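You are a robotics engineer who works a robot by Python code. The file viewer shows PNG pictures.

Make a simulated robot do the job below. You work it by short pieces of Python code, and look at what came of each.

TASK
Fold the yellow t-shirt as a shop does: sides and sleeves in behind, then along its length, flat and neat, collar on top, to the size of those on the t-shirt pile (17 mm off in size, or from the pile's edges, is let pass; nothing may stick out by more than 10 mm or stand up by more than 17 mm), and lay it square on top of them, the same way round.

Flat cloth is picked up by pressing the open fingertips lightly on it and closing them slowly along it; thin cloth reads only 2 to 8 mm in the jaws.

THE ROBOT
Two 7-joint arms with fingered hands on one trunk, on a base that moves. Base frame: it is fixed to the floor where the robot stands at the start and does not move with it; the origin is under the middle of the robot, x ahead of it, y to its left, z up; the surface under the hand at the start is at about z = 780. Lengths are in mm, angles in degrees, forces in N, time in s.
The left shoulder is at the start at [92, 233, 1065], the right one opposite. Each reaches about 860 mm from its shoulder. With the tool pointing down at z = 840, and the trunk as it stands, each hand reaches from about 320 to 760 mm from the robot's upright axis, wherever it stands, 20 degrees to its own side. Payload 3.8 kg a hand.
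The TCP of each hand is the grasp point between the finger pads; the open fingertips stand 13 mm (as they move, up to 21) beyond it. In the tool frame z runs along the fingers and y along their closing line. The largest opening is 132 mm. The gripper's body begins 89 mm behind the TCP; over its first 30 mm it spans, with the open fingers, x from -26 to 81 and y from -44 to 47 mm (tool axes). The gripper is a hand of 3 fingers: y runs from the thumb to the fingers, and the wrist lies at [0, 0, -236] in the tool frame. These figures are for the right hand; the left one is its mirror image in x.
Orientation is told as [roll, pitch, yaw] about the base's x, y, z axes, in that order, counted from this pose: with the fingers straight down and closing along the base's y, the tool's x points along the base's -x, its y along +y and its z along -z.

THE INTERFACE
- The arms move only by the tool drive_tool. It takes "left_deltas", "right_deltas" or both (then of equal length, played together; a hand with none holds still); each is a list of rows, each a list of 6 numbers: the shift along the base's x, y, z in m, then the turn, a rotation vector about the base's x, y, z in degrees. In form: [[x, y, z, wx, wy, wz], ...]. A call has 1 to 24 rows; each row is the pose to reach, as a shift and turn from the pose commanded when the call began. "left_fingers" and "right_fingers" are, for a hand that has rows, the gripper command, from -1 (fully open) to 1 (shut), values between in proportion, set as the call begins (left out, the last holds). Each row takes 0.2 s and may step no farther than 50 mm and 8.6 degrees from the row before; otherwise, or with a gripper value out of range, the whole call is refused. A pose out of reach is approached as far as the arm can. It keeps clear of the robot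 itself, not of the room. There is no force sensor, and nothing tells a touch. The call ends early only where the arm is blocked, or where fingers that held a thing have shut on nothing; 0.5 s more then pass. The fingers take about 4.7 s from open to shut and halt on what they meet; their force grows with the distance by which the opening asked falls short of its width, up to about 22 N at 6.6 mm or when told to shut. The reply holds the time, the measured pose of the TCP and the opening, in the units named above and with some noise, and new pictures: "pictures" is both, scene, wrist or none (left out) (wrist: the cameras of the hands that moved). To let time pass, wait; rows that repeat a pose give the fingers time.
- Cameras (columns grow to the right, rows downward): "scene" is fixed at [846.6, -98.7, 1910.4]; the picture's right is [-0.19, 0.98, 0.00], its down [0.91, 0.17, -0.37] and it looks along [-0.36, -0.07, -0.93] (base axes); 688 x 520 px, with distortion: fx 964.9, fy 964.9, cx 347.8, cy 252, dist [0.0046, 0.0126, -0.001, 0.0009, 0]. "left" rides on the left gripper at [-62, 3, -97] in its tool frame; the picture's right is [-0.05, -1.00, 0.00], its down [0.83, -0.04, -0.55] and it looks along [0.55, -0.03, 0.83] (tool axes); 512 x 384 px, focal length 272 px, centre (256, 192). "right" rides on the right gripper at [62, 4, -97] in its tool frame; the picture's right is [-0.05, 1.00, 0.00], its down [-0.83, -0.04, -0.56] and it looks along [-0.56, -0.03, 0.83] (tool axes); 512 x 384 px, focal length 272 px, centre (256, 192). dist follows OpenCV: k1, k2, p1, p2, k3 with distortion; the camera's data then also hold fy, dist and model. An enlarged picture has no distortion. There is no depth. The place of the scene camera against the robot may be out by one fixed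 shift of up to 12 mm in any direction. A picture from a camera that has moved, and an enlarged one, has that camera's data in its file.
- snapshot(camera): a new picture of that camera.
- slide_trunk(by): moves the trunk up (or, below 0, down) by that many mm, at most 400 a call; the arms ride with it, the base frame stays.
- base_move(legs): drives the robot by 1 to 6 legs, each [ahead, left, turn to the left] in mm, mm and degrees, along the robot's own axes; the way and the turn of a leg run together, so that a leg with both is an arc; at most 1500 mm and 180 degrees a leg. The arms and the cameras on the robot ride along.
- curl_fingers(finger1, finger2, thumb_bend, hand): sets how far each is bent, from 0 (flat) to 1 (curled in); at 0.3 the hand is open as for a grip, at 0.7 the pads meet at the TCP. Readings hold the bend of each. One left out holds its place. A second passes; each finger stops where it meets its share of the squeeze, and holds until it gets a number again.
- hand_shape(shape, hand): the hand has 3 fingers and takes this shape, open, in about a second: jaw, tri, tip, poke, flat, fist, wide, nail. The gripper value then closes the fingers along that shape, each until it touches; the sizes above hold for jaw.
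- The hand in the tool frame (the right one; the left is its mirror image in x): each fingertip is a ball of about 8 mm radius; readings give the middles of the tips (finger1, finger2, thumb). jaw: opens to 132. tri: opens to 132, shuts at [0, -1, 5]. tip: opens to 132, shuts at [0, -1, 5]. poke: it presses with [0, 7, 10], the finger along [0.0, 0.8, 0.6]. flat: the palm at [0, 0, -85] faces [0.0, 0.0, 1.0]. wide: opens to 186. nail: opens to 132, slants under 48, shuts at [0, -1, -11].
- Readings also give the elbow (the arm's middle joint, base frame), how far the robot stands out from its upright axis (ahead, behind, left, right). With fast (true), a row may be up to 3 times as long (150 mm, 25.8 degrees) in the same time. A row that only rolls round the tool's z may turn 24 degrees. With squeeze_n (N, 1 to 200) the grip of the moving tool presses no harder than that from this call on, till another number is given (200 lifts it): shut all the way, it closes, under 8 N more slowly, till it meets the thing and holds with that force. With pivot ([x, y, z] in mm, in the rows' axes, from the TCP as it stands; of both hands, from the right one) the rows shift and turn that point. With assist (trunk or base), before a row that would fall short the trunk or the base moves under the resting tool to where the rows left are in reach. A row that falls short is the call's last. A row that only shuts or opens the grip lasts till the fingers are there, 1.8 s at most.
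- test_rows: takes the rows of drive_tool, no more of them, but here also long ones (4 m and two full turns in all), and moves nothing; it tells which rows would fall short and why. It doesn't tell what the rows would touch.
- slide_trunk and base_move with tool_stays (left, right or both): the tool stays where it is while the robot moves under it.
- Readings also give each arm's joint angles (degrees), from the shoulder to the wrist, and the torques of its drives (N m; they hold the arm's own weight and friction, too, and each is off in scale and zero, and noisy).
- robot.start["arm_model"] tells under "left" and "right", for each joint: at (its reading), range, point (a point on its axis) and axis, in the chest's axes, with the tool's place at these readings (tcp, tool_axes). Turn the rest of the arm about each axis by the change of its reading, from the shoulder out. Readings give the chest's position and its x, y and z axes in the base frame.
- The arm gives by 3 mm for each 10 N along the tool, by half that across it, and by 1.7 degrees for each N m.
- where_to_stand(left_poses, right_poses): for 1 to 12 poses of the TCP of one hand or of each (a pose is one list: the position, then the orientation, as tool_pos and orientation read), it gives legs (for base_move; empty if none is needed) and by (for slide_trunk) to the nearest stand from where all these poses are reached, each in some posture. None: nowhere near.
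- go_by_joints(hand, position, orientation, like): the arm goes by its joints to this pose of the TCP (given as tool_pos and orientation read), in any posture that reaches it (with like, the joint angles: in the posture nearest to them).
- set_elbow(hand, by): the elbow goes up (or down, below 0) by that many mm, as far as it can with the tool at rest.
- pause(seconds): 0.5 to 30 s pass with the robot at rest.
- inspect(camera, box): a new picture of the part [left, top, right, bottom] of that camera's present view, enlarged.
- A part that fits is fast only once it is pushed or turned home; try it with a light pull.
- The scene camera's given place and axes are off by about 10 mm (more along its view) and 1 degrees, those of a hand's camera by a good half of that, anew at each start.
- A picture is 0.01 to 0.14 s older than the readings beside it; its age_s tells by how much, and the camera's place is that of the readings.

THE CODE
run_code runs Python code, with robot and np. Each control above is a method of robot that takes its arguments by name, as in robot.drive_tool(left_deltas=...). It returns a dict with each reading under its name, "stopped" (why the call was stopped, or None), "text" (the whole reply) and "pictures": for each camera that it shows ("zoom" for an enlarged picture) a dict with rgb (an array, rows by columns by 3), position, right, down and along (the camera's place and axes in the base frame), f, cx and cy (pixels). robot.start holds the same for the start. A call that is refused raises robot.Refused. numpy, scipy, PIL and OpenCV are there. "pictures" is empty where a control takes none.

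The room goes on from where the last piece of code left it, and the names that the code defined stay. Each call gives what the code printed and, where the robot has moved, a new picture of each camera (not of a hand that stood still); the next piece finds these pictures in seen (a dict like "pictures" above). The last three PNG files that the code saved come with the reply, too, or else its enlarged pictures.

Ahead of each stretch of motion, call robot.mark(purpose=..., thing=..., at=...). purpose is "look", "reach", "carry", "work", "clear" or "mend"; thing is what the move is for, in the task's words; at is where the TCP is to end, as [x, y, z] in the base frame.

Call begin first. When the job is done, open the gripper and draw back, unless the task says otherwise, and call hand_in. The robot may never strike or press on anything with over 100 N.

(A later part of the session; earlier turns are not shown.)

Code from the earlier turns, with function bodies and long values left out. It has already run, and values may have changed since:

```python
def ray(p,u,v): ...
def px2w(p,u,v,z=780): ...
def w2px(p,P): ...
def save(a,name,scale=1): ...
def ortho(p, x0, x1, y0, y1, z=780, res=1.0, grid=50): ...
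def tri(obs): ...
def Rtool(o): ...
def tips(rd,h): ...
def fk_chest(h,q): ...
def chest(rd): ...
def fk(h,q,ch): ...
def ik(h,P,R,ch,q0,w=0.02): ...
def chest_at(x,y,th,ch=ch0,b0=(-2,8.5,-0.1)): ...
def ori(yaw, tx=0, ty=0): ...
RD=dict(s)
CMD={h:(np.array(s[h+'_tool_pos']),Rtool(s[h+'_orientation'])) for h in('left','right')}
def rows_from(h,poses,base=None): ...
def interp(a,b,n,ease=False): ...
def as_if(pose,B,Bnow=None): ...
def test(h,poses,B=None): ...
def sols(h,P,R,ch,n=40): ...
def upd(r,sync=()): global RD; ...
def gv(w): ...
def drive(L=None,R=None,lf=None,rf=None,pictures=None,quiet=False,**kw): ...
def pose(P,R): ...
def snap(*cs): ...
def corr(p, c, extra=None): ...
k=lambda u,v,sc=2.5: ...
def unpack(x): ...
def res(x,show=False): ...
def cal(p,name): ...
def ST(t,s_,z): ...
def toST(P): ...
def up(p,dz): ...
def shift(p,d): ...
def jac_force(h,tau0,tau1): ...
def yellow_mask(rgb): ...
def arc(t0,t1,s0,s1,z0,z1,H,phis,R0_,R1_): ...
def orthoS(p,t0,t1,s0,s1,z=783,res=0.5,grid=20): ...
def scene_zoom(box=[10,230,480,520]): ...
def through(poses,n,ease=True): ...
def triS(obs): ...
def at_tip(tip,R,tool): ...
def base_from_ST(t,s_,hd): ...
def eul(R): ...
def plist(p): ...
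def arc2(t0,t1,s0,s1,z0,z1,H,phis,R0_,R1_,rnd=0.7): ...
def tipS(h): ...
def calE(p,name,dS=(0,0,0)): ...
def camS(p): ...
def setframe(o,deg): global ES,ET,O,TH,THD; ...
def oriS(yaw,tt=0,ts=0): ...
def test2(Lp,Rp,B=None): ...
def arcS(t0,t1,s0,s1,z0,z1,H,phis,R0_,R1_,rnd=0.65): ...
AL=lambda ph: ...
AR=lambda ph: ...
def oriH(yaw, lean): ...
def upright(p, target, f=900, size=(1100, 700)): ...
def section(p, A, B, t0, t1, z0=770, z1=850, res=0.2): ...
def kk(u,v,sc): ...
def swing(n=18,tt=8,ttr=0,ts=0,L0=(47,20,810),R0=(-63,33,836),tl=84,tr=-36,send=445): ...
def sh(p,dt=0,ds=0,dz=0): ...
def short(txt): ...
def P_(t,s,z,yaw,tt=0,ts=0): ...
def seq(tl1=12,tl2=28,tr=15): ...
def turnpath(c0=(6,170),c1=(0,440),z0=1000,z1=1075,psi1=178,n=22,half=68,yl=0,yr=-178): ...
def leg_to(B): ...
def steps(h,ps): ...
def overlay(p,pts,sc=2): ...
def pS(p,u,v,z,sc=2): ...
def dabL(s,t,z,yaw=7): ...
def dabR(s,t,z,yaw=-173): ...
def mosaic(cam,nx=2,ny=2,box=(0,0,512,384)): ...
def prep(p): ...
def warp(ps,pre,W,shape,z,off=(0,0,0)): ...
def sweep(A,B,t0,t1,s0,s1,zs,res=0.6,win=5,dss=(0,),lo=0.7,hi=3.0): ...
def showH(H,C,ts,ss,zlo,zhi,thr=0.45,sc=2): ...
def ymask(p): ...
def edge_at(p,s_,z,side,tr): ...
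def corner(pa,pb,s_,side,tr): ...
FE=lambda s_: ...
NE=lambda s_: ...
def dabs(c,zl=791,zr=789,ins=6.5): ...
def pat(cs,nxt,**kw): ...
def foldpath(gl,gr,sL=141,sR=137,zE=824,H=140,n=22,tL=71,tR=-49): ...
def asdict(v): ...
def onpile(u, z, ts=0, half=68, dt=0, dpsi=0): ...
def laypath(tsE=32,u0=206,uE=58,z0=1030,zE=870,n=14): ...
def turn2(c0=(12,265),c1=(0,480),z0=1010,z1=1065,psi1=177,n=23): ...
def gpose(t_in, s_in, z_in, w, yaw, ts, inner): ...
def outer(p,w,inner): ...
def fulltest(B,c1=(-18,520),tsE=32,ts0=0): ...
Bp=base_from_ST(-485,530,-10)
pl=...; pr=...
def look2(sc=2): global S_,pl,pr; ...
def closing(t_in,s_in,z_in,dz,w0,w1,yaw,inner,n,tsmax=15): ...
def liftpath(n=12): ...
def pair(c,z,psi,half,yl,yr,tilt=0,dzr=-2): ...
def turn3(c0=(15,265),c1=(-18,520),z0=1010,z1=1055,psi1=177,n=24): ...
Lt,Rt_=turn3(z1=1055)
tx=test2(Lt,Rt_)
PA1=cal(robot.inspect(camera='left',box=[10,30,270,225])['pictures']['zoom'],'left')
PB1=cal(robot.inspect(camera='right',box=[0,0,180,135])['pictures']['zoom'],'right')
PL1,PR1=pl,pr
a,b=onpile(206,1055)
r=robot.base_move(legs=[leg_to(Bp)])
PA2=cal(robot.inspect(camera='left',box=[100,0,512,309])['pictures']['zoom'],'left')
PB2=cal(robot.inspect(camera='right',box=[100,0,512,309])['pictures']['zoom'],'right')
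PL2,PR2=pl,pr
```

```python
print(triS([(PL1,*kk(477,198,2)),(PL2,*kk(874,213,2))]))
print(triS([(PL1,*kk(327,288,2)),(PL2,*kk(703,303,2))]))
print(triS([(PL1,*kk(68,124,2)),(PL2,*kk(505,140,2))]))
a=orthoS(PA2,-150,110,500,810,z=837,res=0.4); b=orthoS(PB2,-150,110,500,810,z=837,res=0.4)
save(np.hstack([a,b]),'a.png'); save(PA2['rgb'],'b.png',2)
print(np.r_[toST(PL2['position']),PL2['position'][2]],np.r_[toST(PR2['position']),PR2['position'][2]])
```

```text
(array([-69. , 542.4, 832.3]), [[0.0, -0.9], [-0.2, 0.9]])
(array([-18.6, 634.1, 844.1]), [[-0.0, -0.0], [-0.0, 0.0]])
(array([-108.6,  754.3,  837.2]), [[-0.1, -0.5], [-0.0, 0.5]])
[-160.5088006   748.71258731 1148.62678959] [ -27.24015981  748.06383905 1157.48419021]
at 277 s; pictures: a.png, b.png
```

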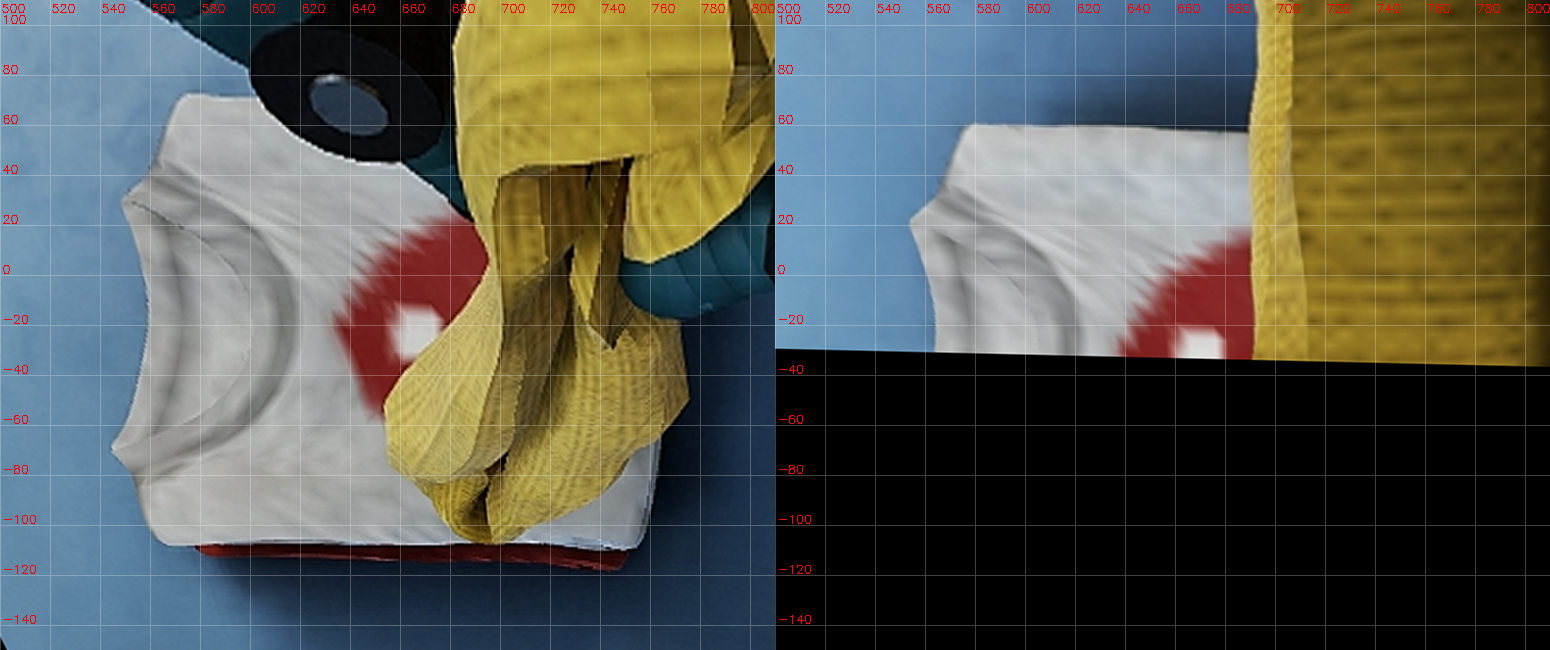

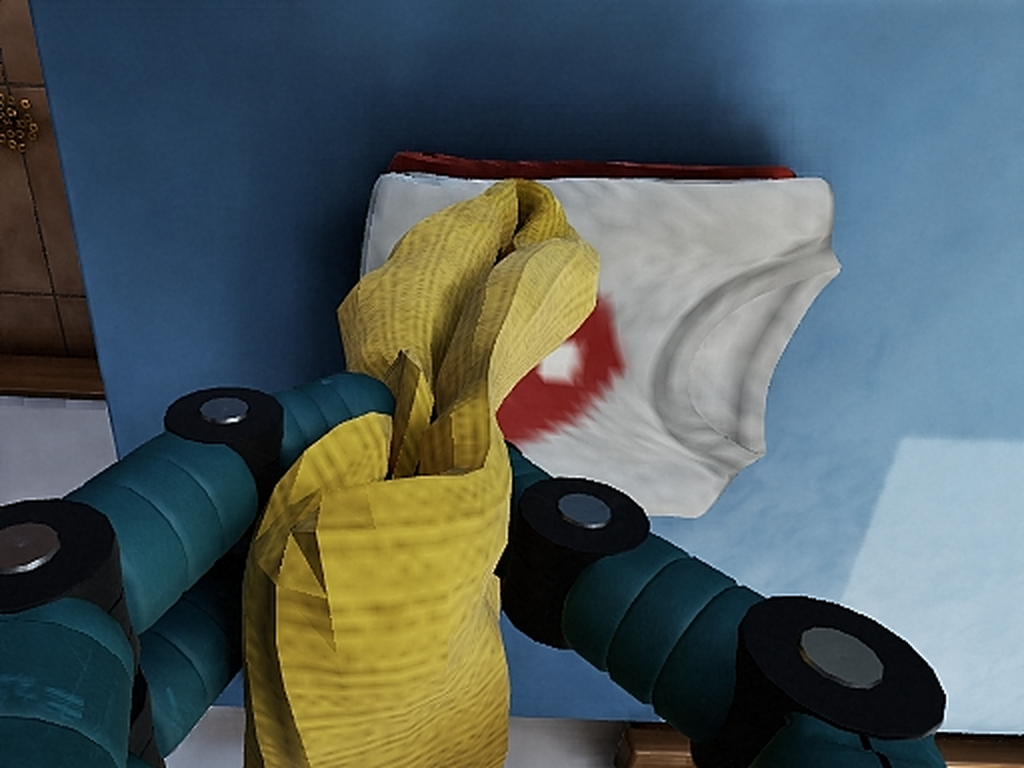

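```python
PA_=-2.0
def onpile(u,z,ts=0,half=65,dt=0,dpsi=0):
    t=-20+np.tan(np.radians(PA_))*u+dt
    return pair((t,547+u),z,180+PA_+dpsi,half,-2,-176,tilt=ts)
def arc(u0,z0,ts0,u1,z1,ts1,n,bul=0.55,**k):
    Lp=[];Rp=[]
    for i in range(1,n+1):
        v=i/n; ph=v*np.pi/2
        fu=(1-bul)*v+bul*np.sin(ph); fz=(1-bul)*v+bul*(1-np.cos(ph))
        a,b=onpile(u0+(u1-u0)*fu,z0+(z1-z0)*fz,ts0+(ts1-ts0)*v,**k); Lp.append(a);Rp.append(b)
    return Lp,Rp
a,b=onpile(192,1020,20)
Lp=interp(CMD['left'],a,6,True); Rp=interp(CMD['right'],b,6,True)
La,Ra=arc(192,1020,20,75,868,45,8)
print(steps('left',Lp),steps('right',Rp)); print(short(test2(Lp+La,Rp+Ra)))
for ts0,ts1 in((20,40),(15,40),(25,45),(30,50)):
    a,b=onpile(192,1020,ts0); La,Ra=arc(192,1020,ts0,75,868,ts1,8)
    e1,e2=onpile(-10,900,ts1-10)
    print(ts0,ts1,short(test2([a]+La+[e1],[b]+Ra+[e2])))
```

```text
(np.float64(7.39158623121831), np.float64(4.0419396516752615)) (np.float64(7.2556194382027845), np.float64(4.115976119377974))
every row is in reach
20 40 every row is in reach
15 40 every row is in reach
25 45 every row is in reach
30 50 right hand would fall short: row 10 (row 10: the arm is stretched; short by 16.0 mm and 2.0 degrees; the last pose is in reach with the trunk moved by -50.0 mm; )
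at 277 s; pictures: scene
```

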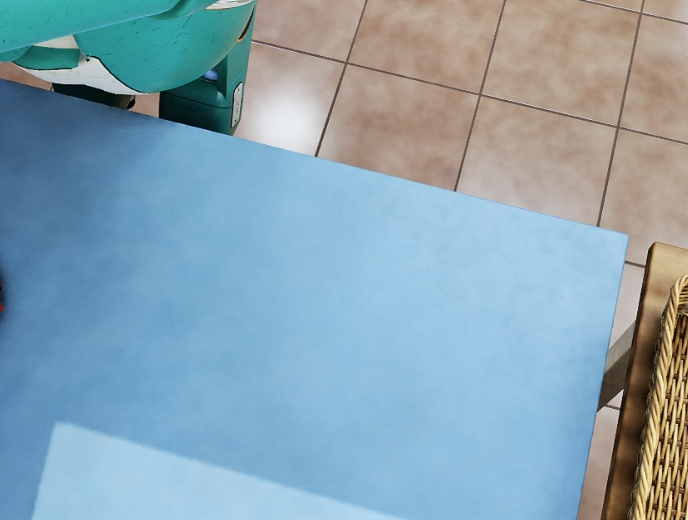

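```python
a,b=onpile(192,1020,20)
Lp=interp(CMD['left'],a,6,True); Rp=interp(CMD['right'],b,6,True)
if 'every row' in test2(Lp,Rp):
    robot.mark(purpose='carry',thing='folded yellow t-shirt onto the pile',at=onpile(75,868,45)[0][0].round().tolist())
    r=drive(L=Lp,R=Rp); look2(); PL3,PR3=pl,pr
    a=orthoS(pl,-150,110,520,830,z=850,res=0.4); b=orthoS(pr,-150,110,520,830,z=850,res=0.4); save(np.hstack([a,b]),'a.png')
    print(np.r_[toST(pl['position']),pl['position'][2]],np.r_[toST(pr['position']),pr['position'][2]])
```

```text
left t 278.9 pos [545.3, -795.2, 1020.1] err [-0.  -1.2  0.1] ori [19.9, 0.8, 175.3] w 10.4 tips [[-11.9, 12.8, 5.2], [11.5, 11.2, 4.0], [0.3, -11.7, 2.0]] 
   q [148.3, 33.1, -103.5, 95.5, -50.0, 49.8, 173.4] tau [7.96, 7.73, 4.88, -2.44, 0.16, -0.15, -0.02]
right t 278.9 pos [675.4, -802.2, 1018.3] err [ 0.3 -1.1  0.3] ori [-19.9, 1.1, 0.6] w 10.1 tips [[11.7, 12.5, 5.3], [-12.0, 11.7, 3.8], [0.5, -11.2, 3.2]] 
   q [128.0, 45.4, -88.8, 81.2, 99.7, -103.4, -40.1] tau [19.9, 6.08, 5.68, -2.97, -0.06, -0.35, 0.0]
[[-104.4, 750.9, 1019.4], [-80.9, 750.5, 1020.3], [-90.6, 727.6, 1014.2]] [[26.4, 732.8, 1009.3], [50.1, 732.3, 1010.5], [38.4, 754.0, 1019.1]]
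[-154.90175759  709.38583682 1109.65396259] [ -27.26976202  704.40663778 1116.88676998]
at 279 s; pictures: scene, right, left, b.png, c.png, a.png
```

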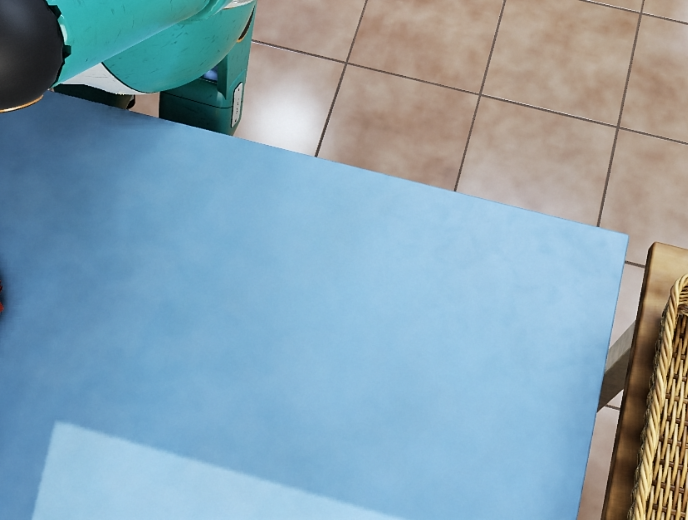

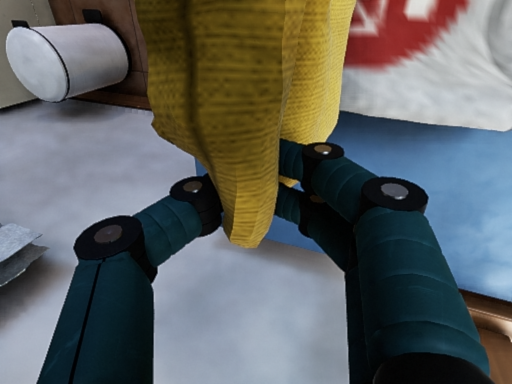

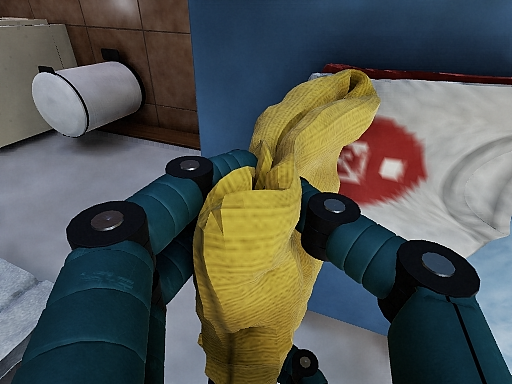

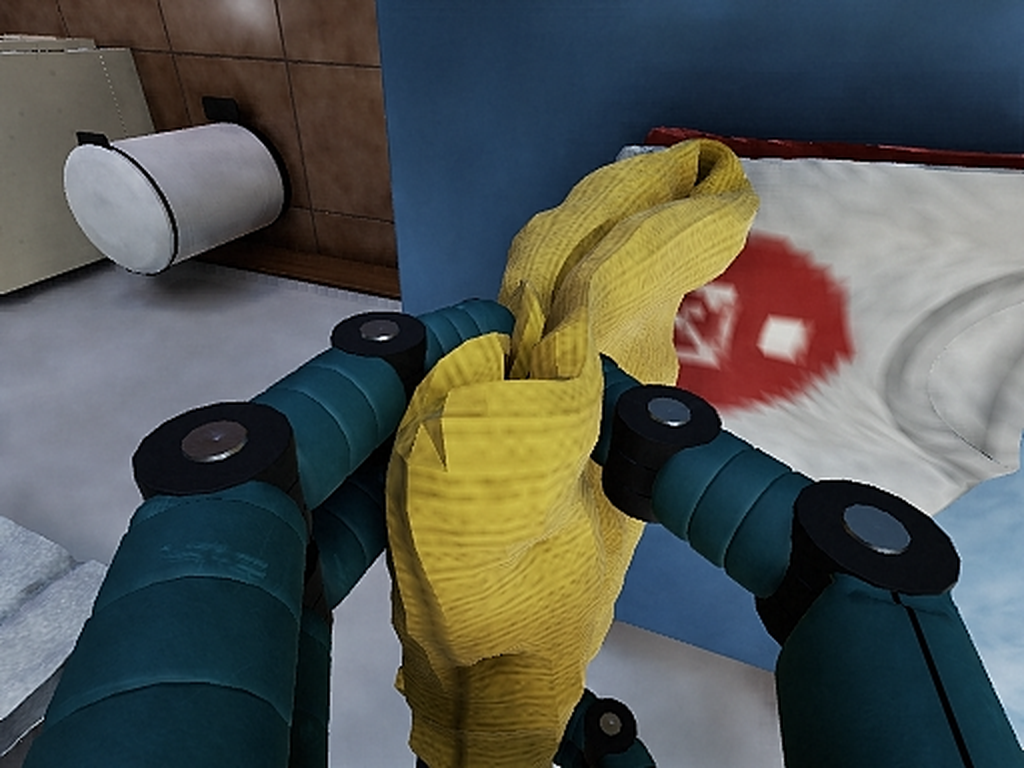

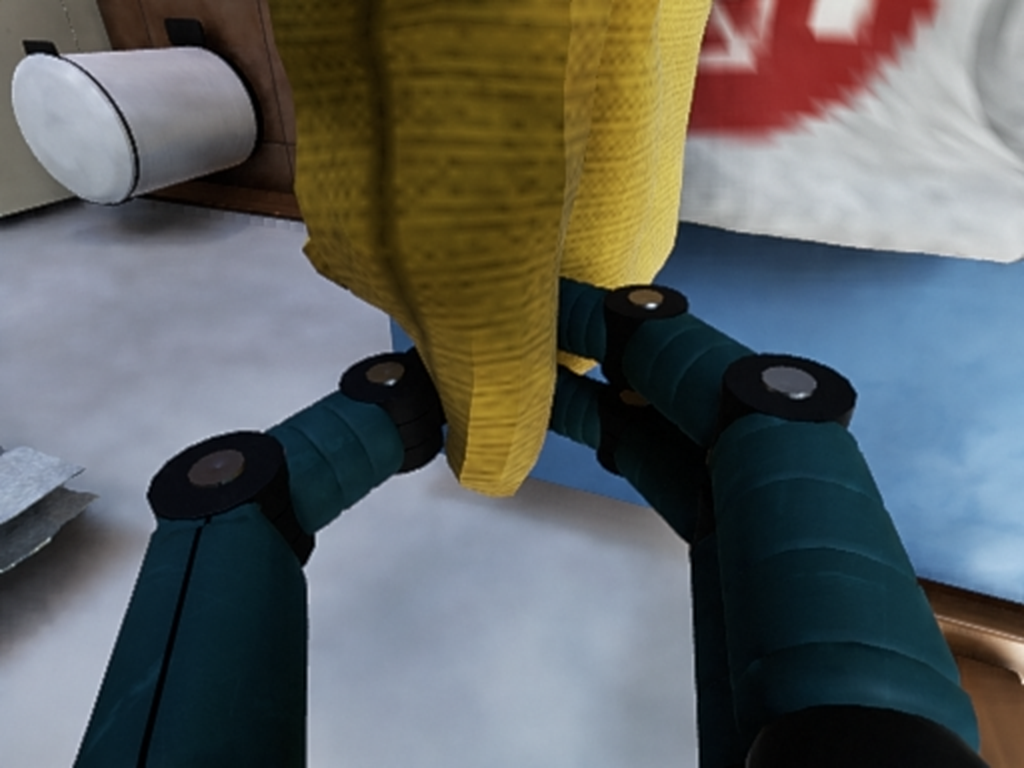

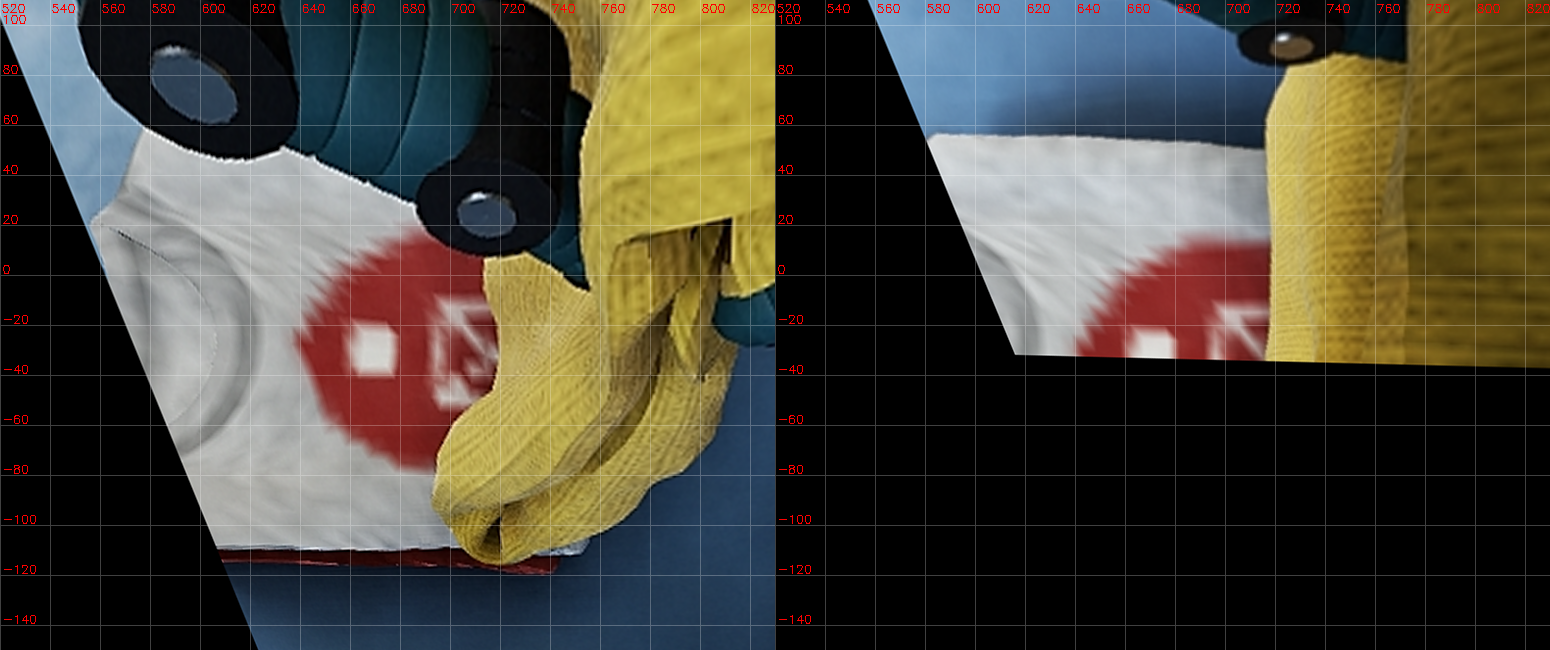

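```python
way=[(207,1011,22),(196,1000,24),(170,995,28),(143,988,33),(118,973,38)]
ps=[onpile(*w) for w in way]
Lp=through([CMD['left']]+[p[0] for p in ps],12); Rp=through([CMD['right']]+[p[1] for p in ps],12)
print(steps('left',Lp),steps('right',Rp)); tx=test2(Lp,Rp); print(short(tx))
def lookP(z=850,t0=-150,t1=110,s0=500,s1=830):
    look2(); a=orthoS(pl,t0,t1,s0,s1,z=z,res=0.42); b=orthoS(pr,t0,t1,s0,s1,z=z,res=0.42); save(np.hstack([a,b]),'a.png')
    print('cams',np.r_[toST(pl['position']),pl['position'][2]].round(0),np.r_[toST(pr['position']),pr['position'][2]].round(0))
if 'every row' in tx:
    r=drive(L=Lp,R=Rp); lookP(); PL4,PR4=pl,pr
```

```text
(np.float64(12.091938168795341), np.float64(2.019378064253928)) (np.float64(12.091938168795473), np.float64(2.019378064253922))
every row is in reach
left t 283.1 pos [549.6, -721.2, 972.8] err [ 0.3 -1.1 -0.2] ori [37.8, 1.2, 175.4] w 10.4 tips [[-11.9, 12.8, 5.2], [11.5, 11.2, 4.0], [0.3, -11.7, 2.0]] 
   q [150.1, 49.0, -122.7, 120.4, -48.3, 13.9, 161.4] tau [8.32, 5.24, 3.99, -0.27, 0.15, -0.34, -0.01]
right t 283.1 pos [679.3, -728.0, 970.8] err [ 0.2 -0.9 -0.2] ori [-37.7, 2.6, 0.2] w 10.1 tips [[11.7, 12.5, 5.3], [-12.9, 10.7, 4.6], [0.5, -11.2, 3.2]] 
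   q [133.6, 20.6, -106.4, 66.3, 103.7, -104.1, -36.2] tau [20.23, 9.08, 4.02, -3.77, -0.28, -0.69, -0.05]
[[-101.5, 676.4, 976.3], [-78.1, 675.8, 976.7], [-87.8, 655.8, 964.1]] [[28.7, 661.8, 959.5], [53.3, 662.2, 960.0], [41.0, 678.9, 975.1]]
cams [-151.  609. 1050.] [ -23.  601. 1054.]
at 283 s; pictures: scene, right, left, b.png, c.png, a.png
```

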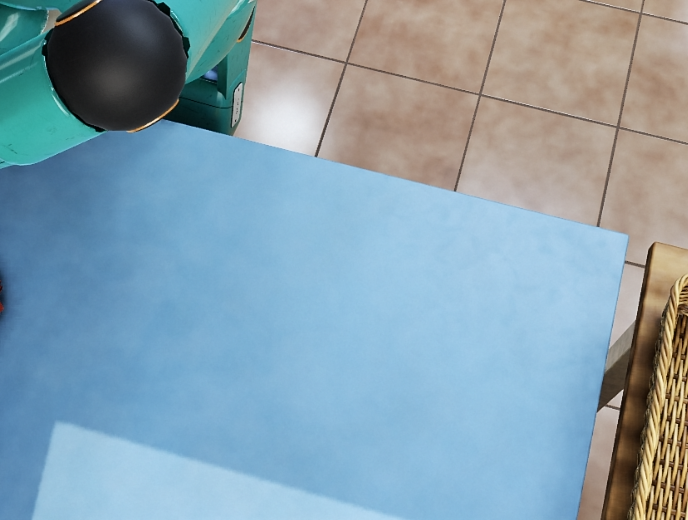

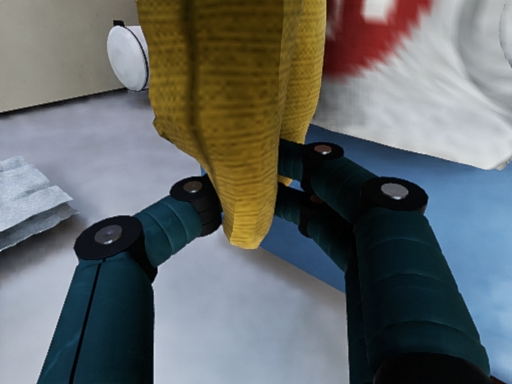

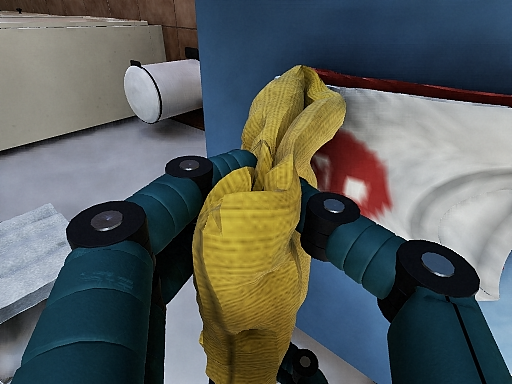

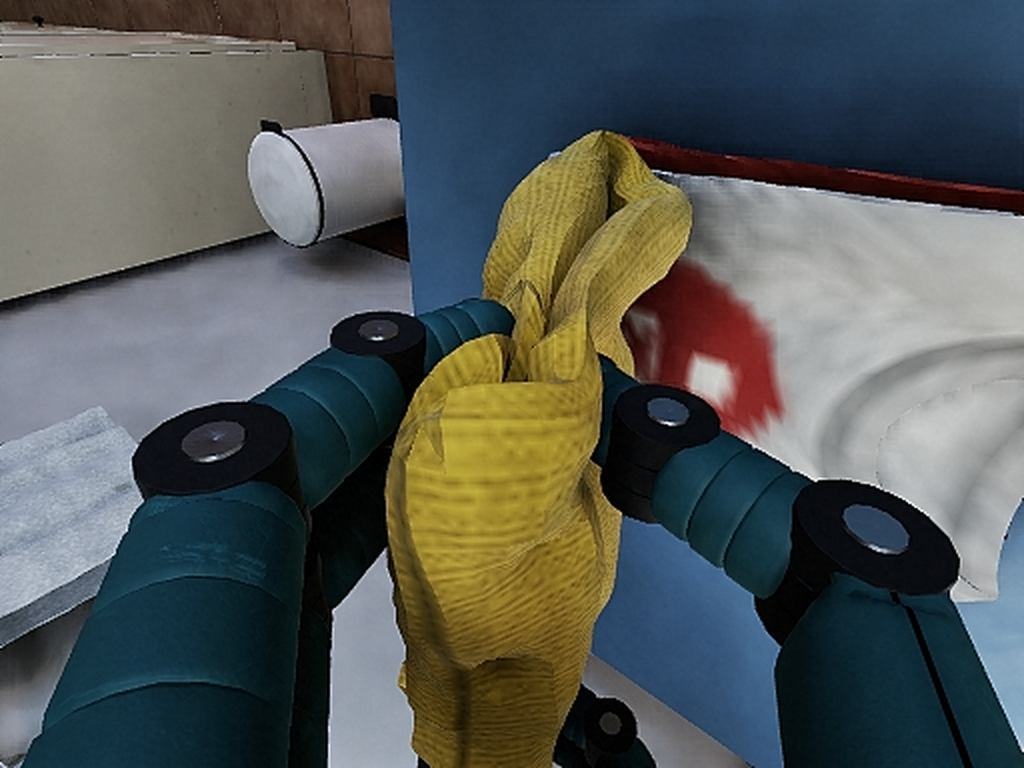

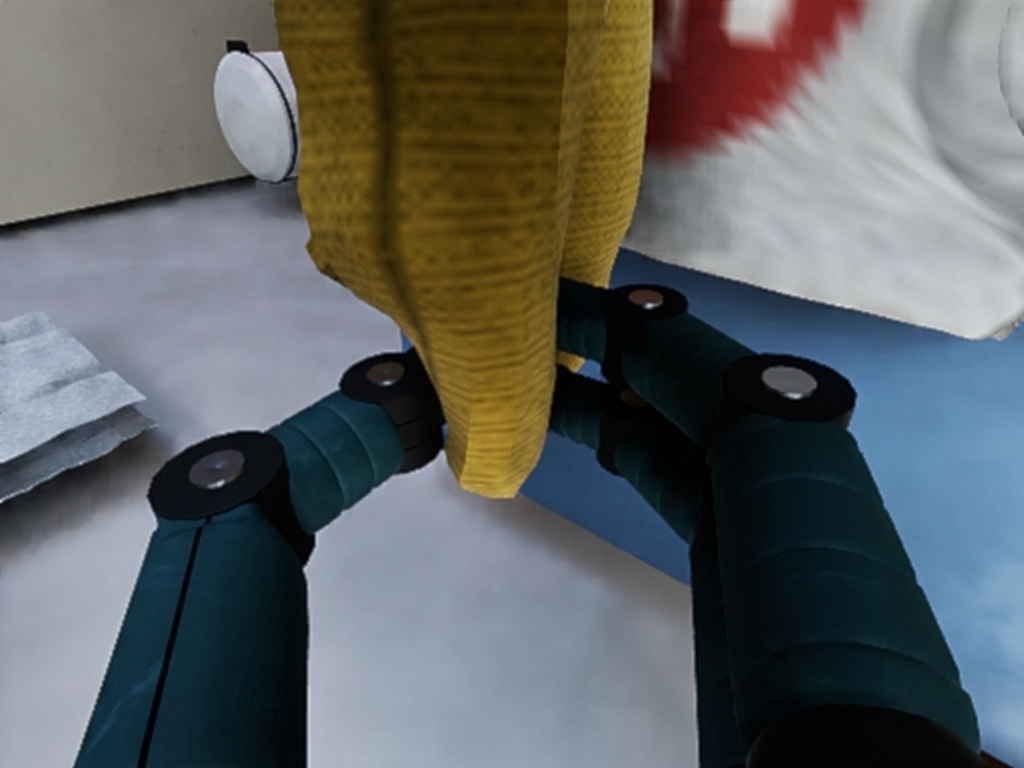

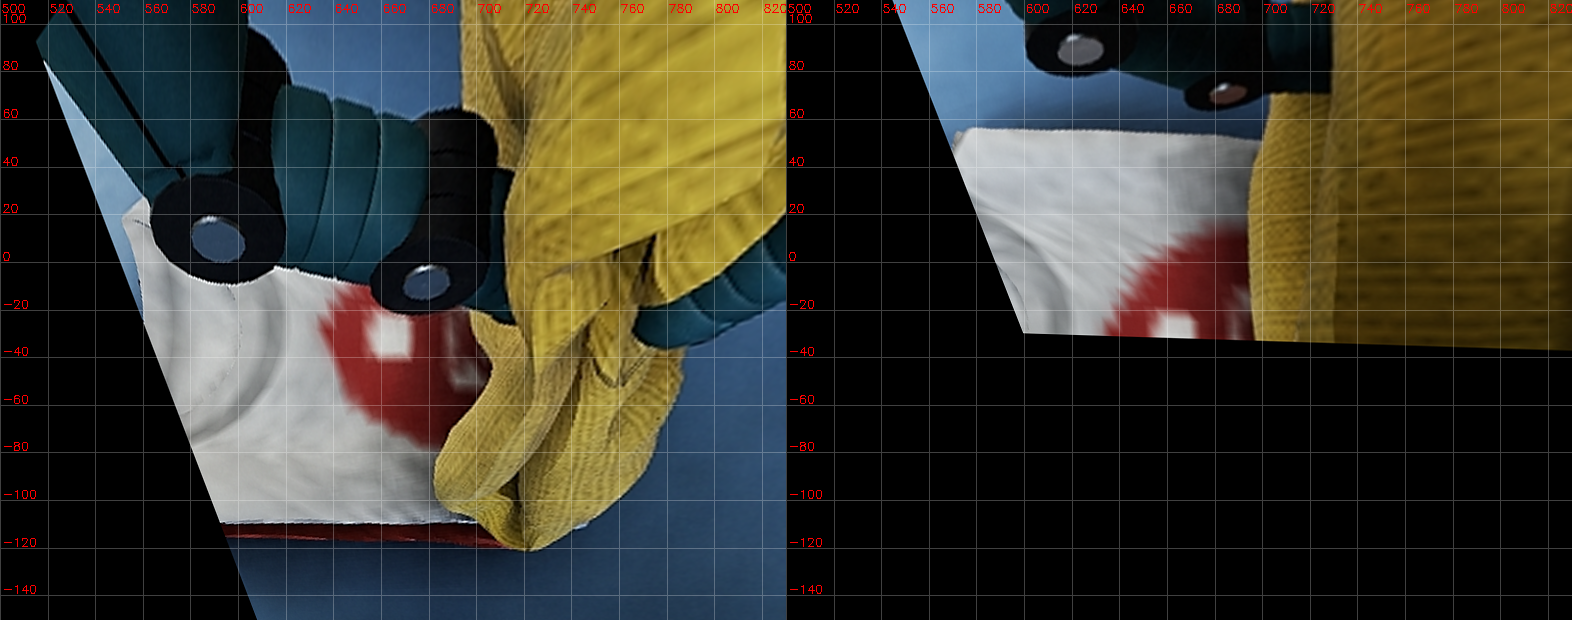

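```python
way=[(110,955,40),(103,935,42),(98,918,43)]
ps=[onpile(*w) for w in way]
Lp=through([CMD['left']]+[p[0] for p in ps],7); Rp=through([CMD['right']]+[p[1] for p in ps],7)
print(steps('left',Lp),steps('right',Rp)); tx=test2(Lp,Rp); print(short(tx))
if 'every row' in tx:
    r=drive(L=Lp,R=Rp); lookP(); PL5,PR5=pl,pr
```

```text
(np.float64(9.88782494777674), np.float64(0.9439730023388311)) (np.float64(9.88782494777674), np.float64(0.9439730023388346))
every row is in reach
left t 285.2 pos [550.7, -701.1, 918.3] err [ 0.3 -1.   0.3] ori [43.0, 1.5, 175.6] w 10.4 tips [[-11.9, 12.8, 5.2], [11.5, 11.2, 4.0], [0.1, -9.9, 2.2]] 
   q [143.9, 48.9, -130.0, 124.3, -48.9, -0.7, 152.9] tau [8.41, 3.31, 3.34, 1.02, 0.07, -0.45, 0.01]
right t 285.2 pos [680.4, -707.3, 916.4] err [ 0.2 -0.1  0.4] ori [-42.8, 2.7, -0.2] w 10.1 tips [[11.7, 12.5, 5.3], [-12.9, 10.7, 4.6], [0.5, -11.2, 3.2]] 
   q [127.9, 11.2, -108.8, 58.0, 100.2, -104.9, -35.0] tau [20.13, 9.21, 3.3, -3.73, -0.21, -0.66, -0.06]
[[-100.8, 655.9, 922.9], [-77.3, 655.3, 923.3], [-87.4, 638.0, 909.9]] [[29.4, 642.0, 904.6], [54.1, 642.5, 905.2], [41.7, 657.8, 921.7]]
cams [-150.  582.  990.] [-22. 573. 994.]
at 285 s; pictures: scene, right, left, b.png, c.png, a.png
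```

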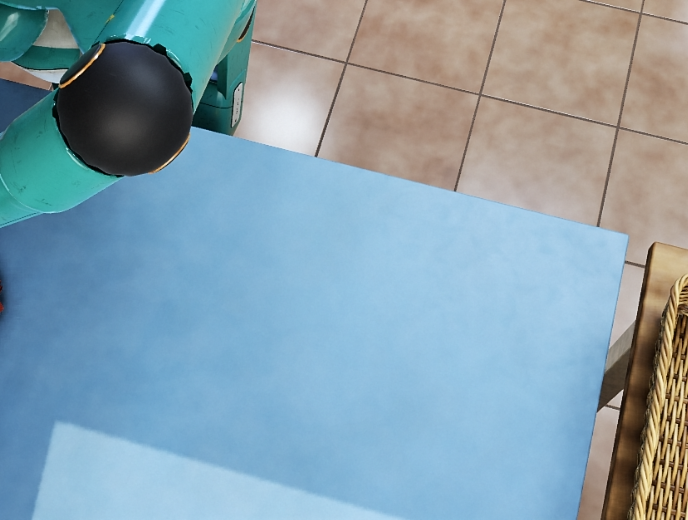

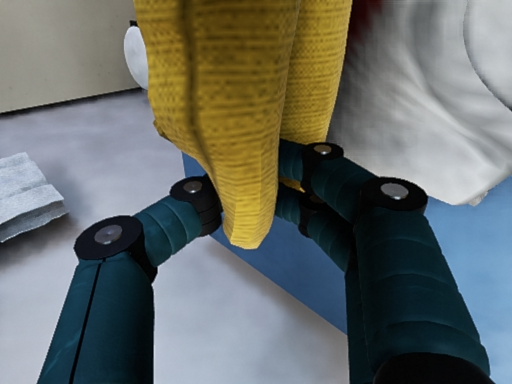

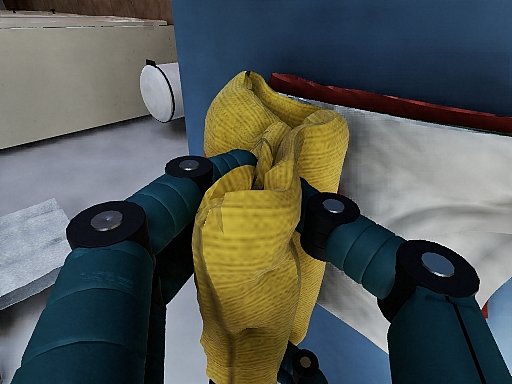

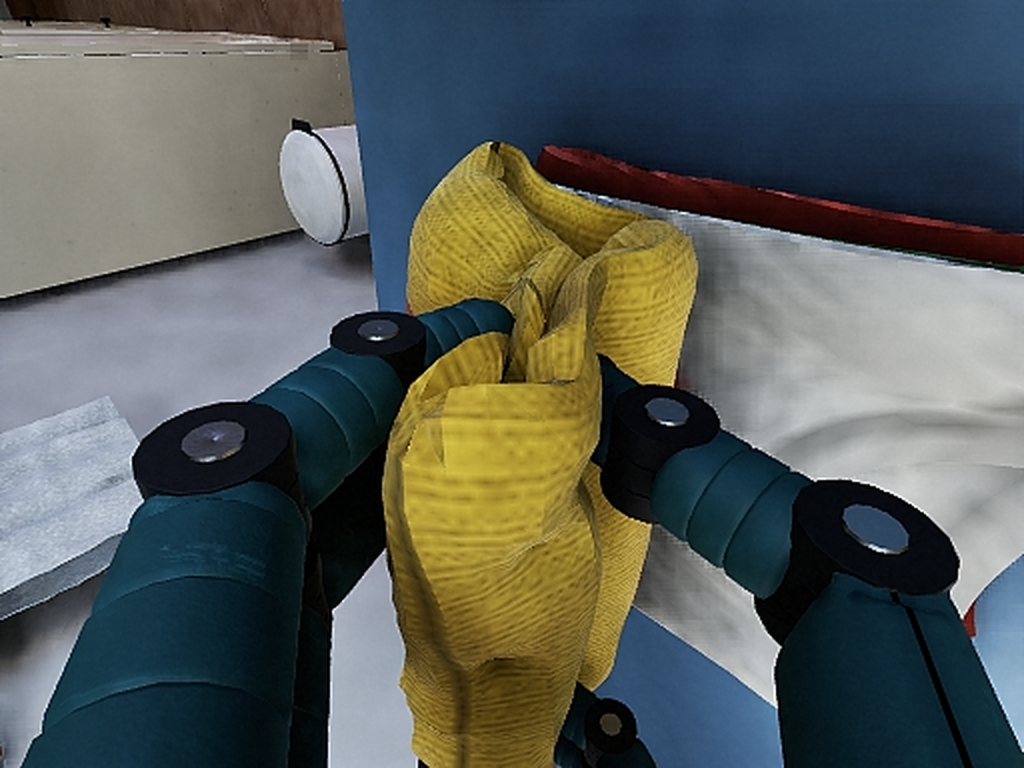

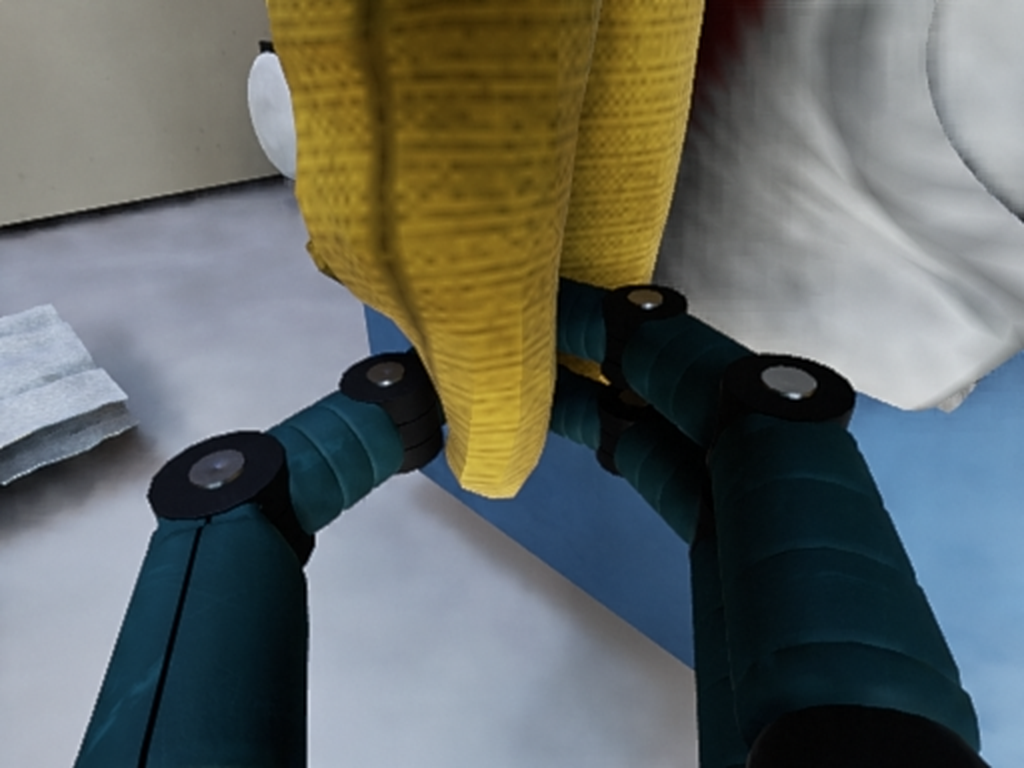

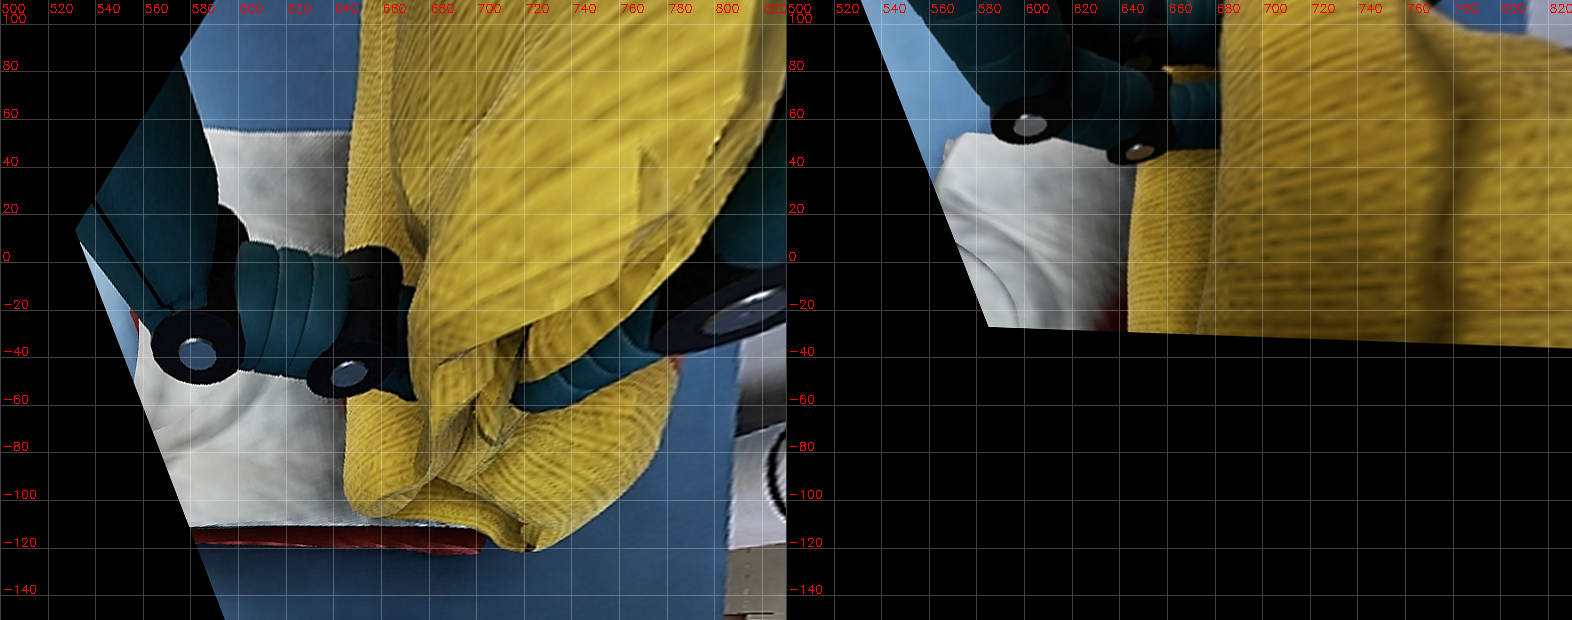

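```python
wA=[(108,955,43),(135,995,42),(180,1016,41),(225,1016,40),(241,1000,40),(242,970,40)]
wD=[(215,968,40),(190,967,41),(149,953,42),(115,925,43),(97,898,44),(87,870,45)]
def path(way,n):
    ps=[onpile(*w) for w in way]
    return through([CMD['left']]+[p[0] for p in ps],n), through([CMD['right']]+[p[1] for p in ps],n)
Lp,Rp=path(wA,16); ps=[onpile(*w) for w in wD+[(65,868,45)]]
print(steps('left',Lp),steps('right',Rp)); print(short(test2(Lp+[p[0] for p in ps],Rp+[p[1] for p in ps])))
print(RD['left_elbow'],RD['right_elbow'])
```

```text
(np.float64(18.53996867152909), np.float64(0.3753876528211592)) (np.float64(18.53996867152909), np.float64(0.37538765282115116))
every row is in reach
[542.0, -331.9, 1304.9] [505.0, -760.9, 1186.9]
at 288 s; pictures: scene
```

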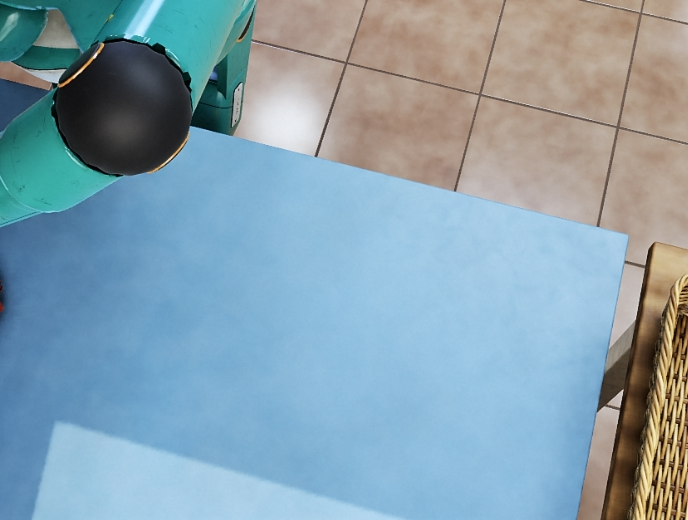

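```python
wA=[(108,955,43),(135,995,42),(180,1018,41),(222,1018,40),(240,1004,40)]
Lp,Rp=path(wA,14); tx=test2(Lp,Rp); print(short(tx))
if 'every row' in tx:
    robot.mark(purpose='mend',thing='folded yellow t-shirt onto the pile',at=Lp[-1][0].round().tolist())
    r=drive(L=Lp,R=Rp); lookP(z=845,s0=540,s1=870); PL6,PR6=pl,pr
```

```text
every row is in reach
left t 294.1 pos [542.2, -842.6, 1003.9] err [-0.5 -0.6 -0.1] ori [40.1, 1.3, 175.5] w 10.4 tips [[-11.9, 12.8, 5.2], [11.5, 11.2, 4.0], [0.1, -9.9, 2.2]] 
   q [151.9, 31.5, -116.7, 102.4, -32.2, 16.0, 157.2] tau [8.08, 8.84, 3.75, -1.79, 0.02, -0.49, -0.03]
right t 294.1 pos [672.4, -850.0, 1002.2] err [-0.1 -1.   0.2] ori [-40.2, 2.4, 0.1] w 10.1 tips [[11.7, 12.5, 5.3], [-12.9, 10.7, 4.6], [0.5, -11.2, 3.2]] 
   q [138.4, 38.1, -114.0, 81.9, 101.5, -100.0, -40.4] tau [19.6, 6.09, 4.2, -4.79, -0.29, -0.7, -0.04]
[[-106.6, 797.7, 1007.9], [-83.1, 797.1, 1008.3], [-93.2, 779.2, 995.8]] [[24.2, 784.4, 990.6], [48.8, 784.8, 991.2], [36.4, 800.9, 1007.0]]
cams [-156.  728. 1079.] [ -28.  720. 1082.]
at 294 s; pictures: scene, right, left, b.png, c.png, a.png
```

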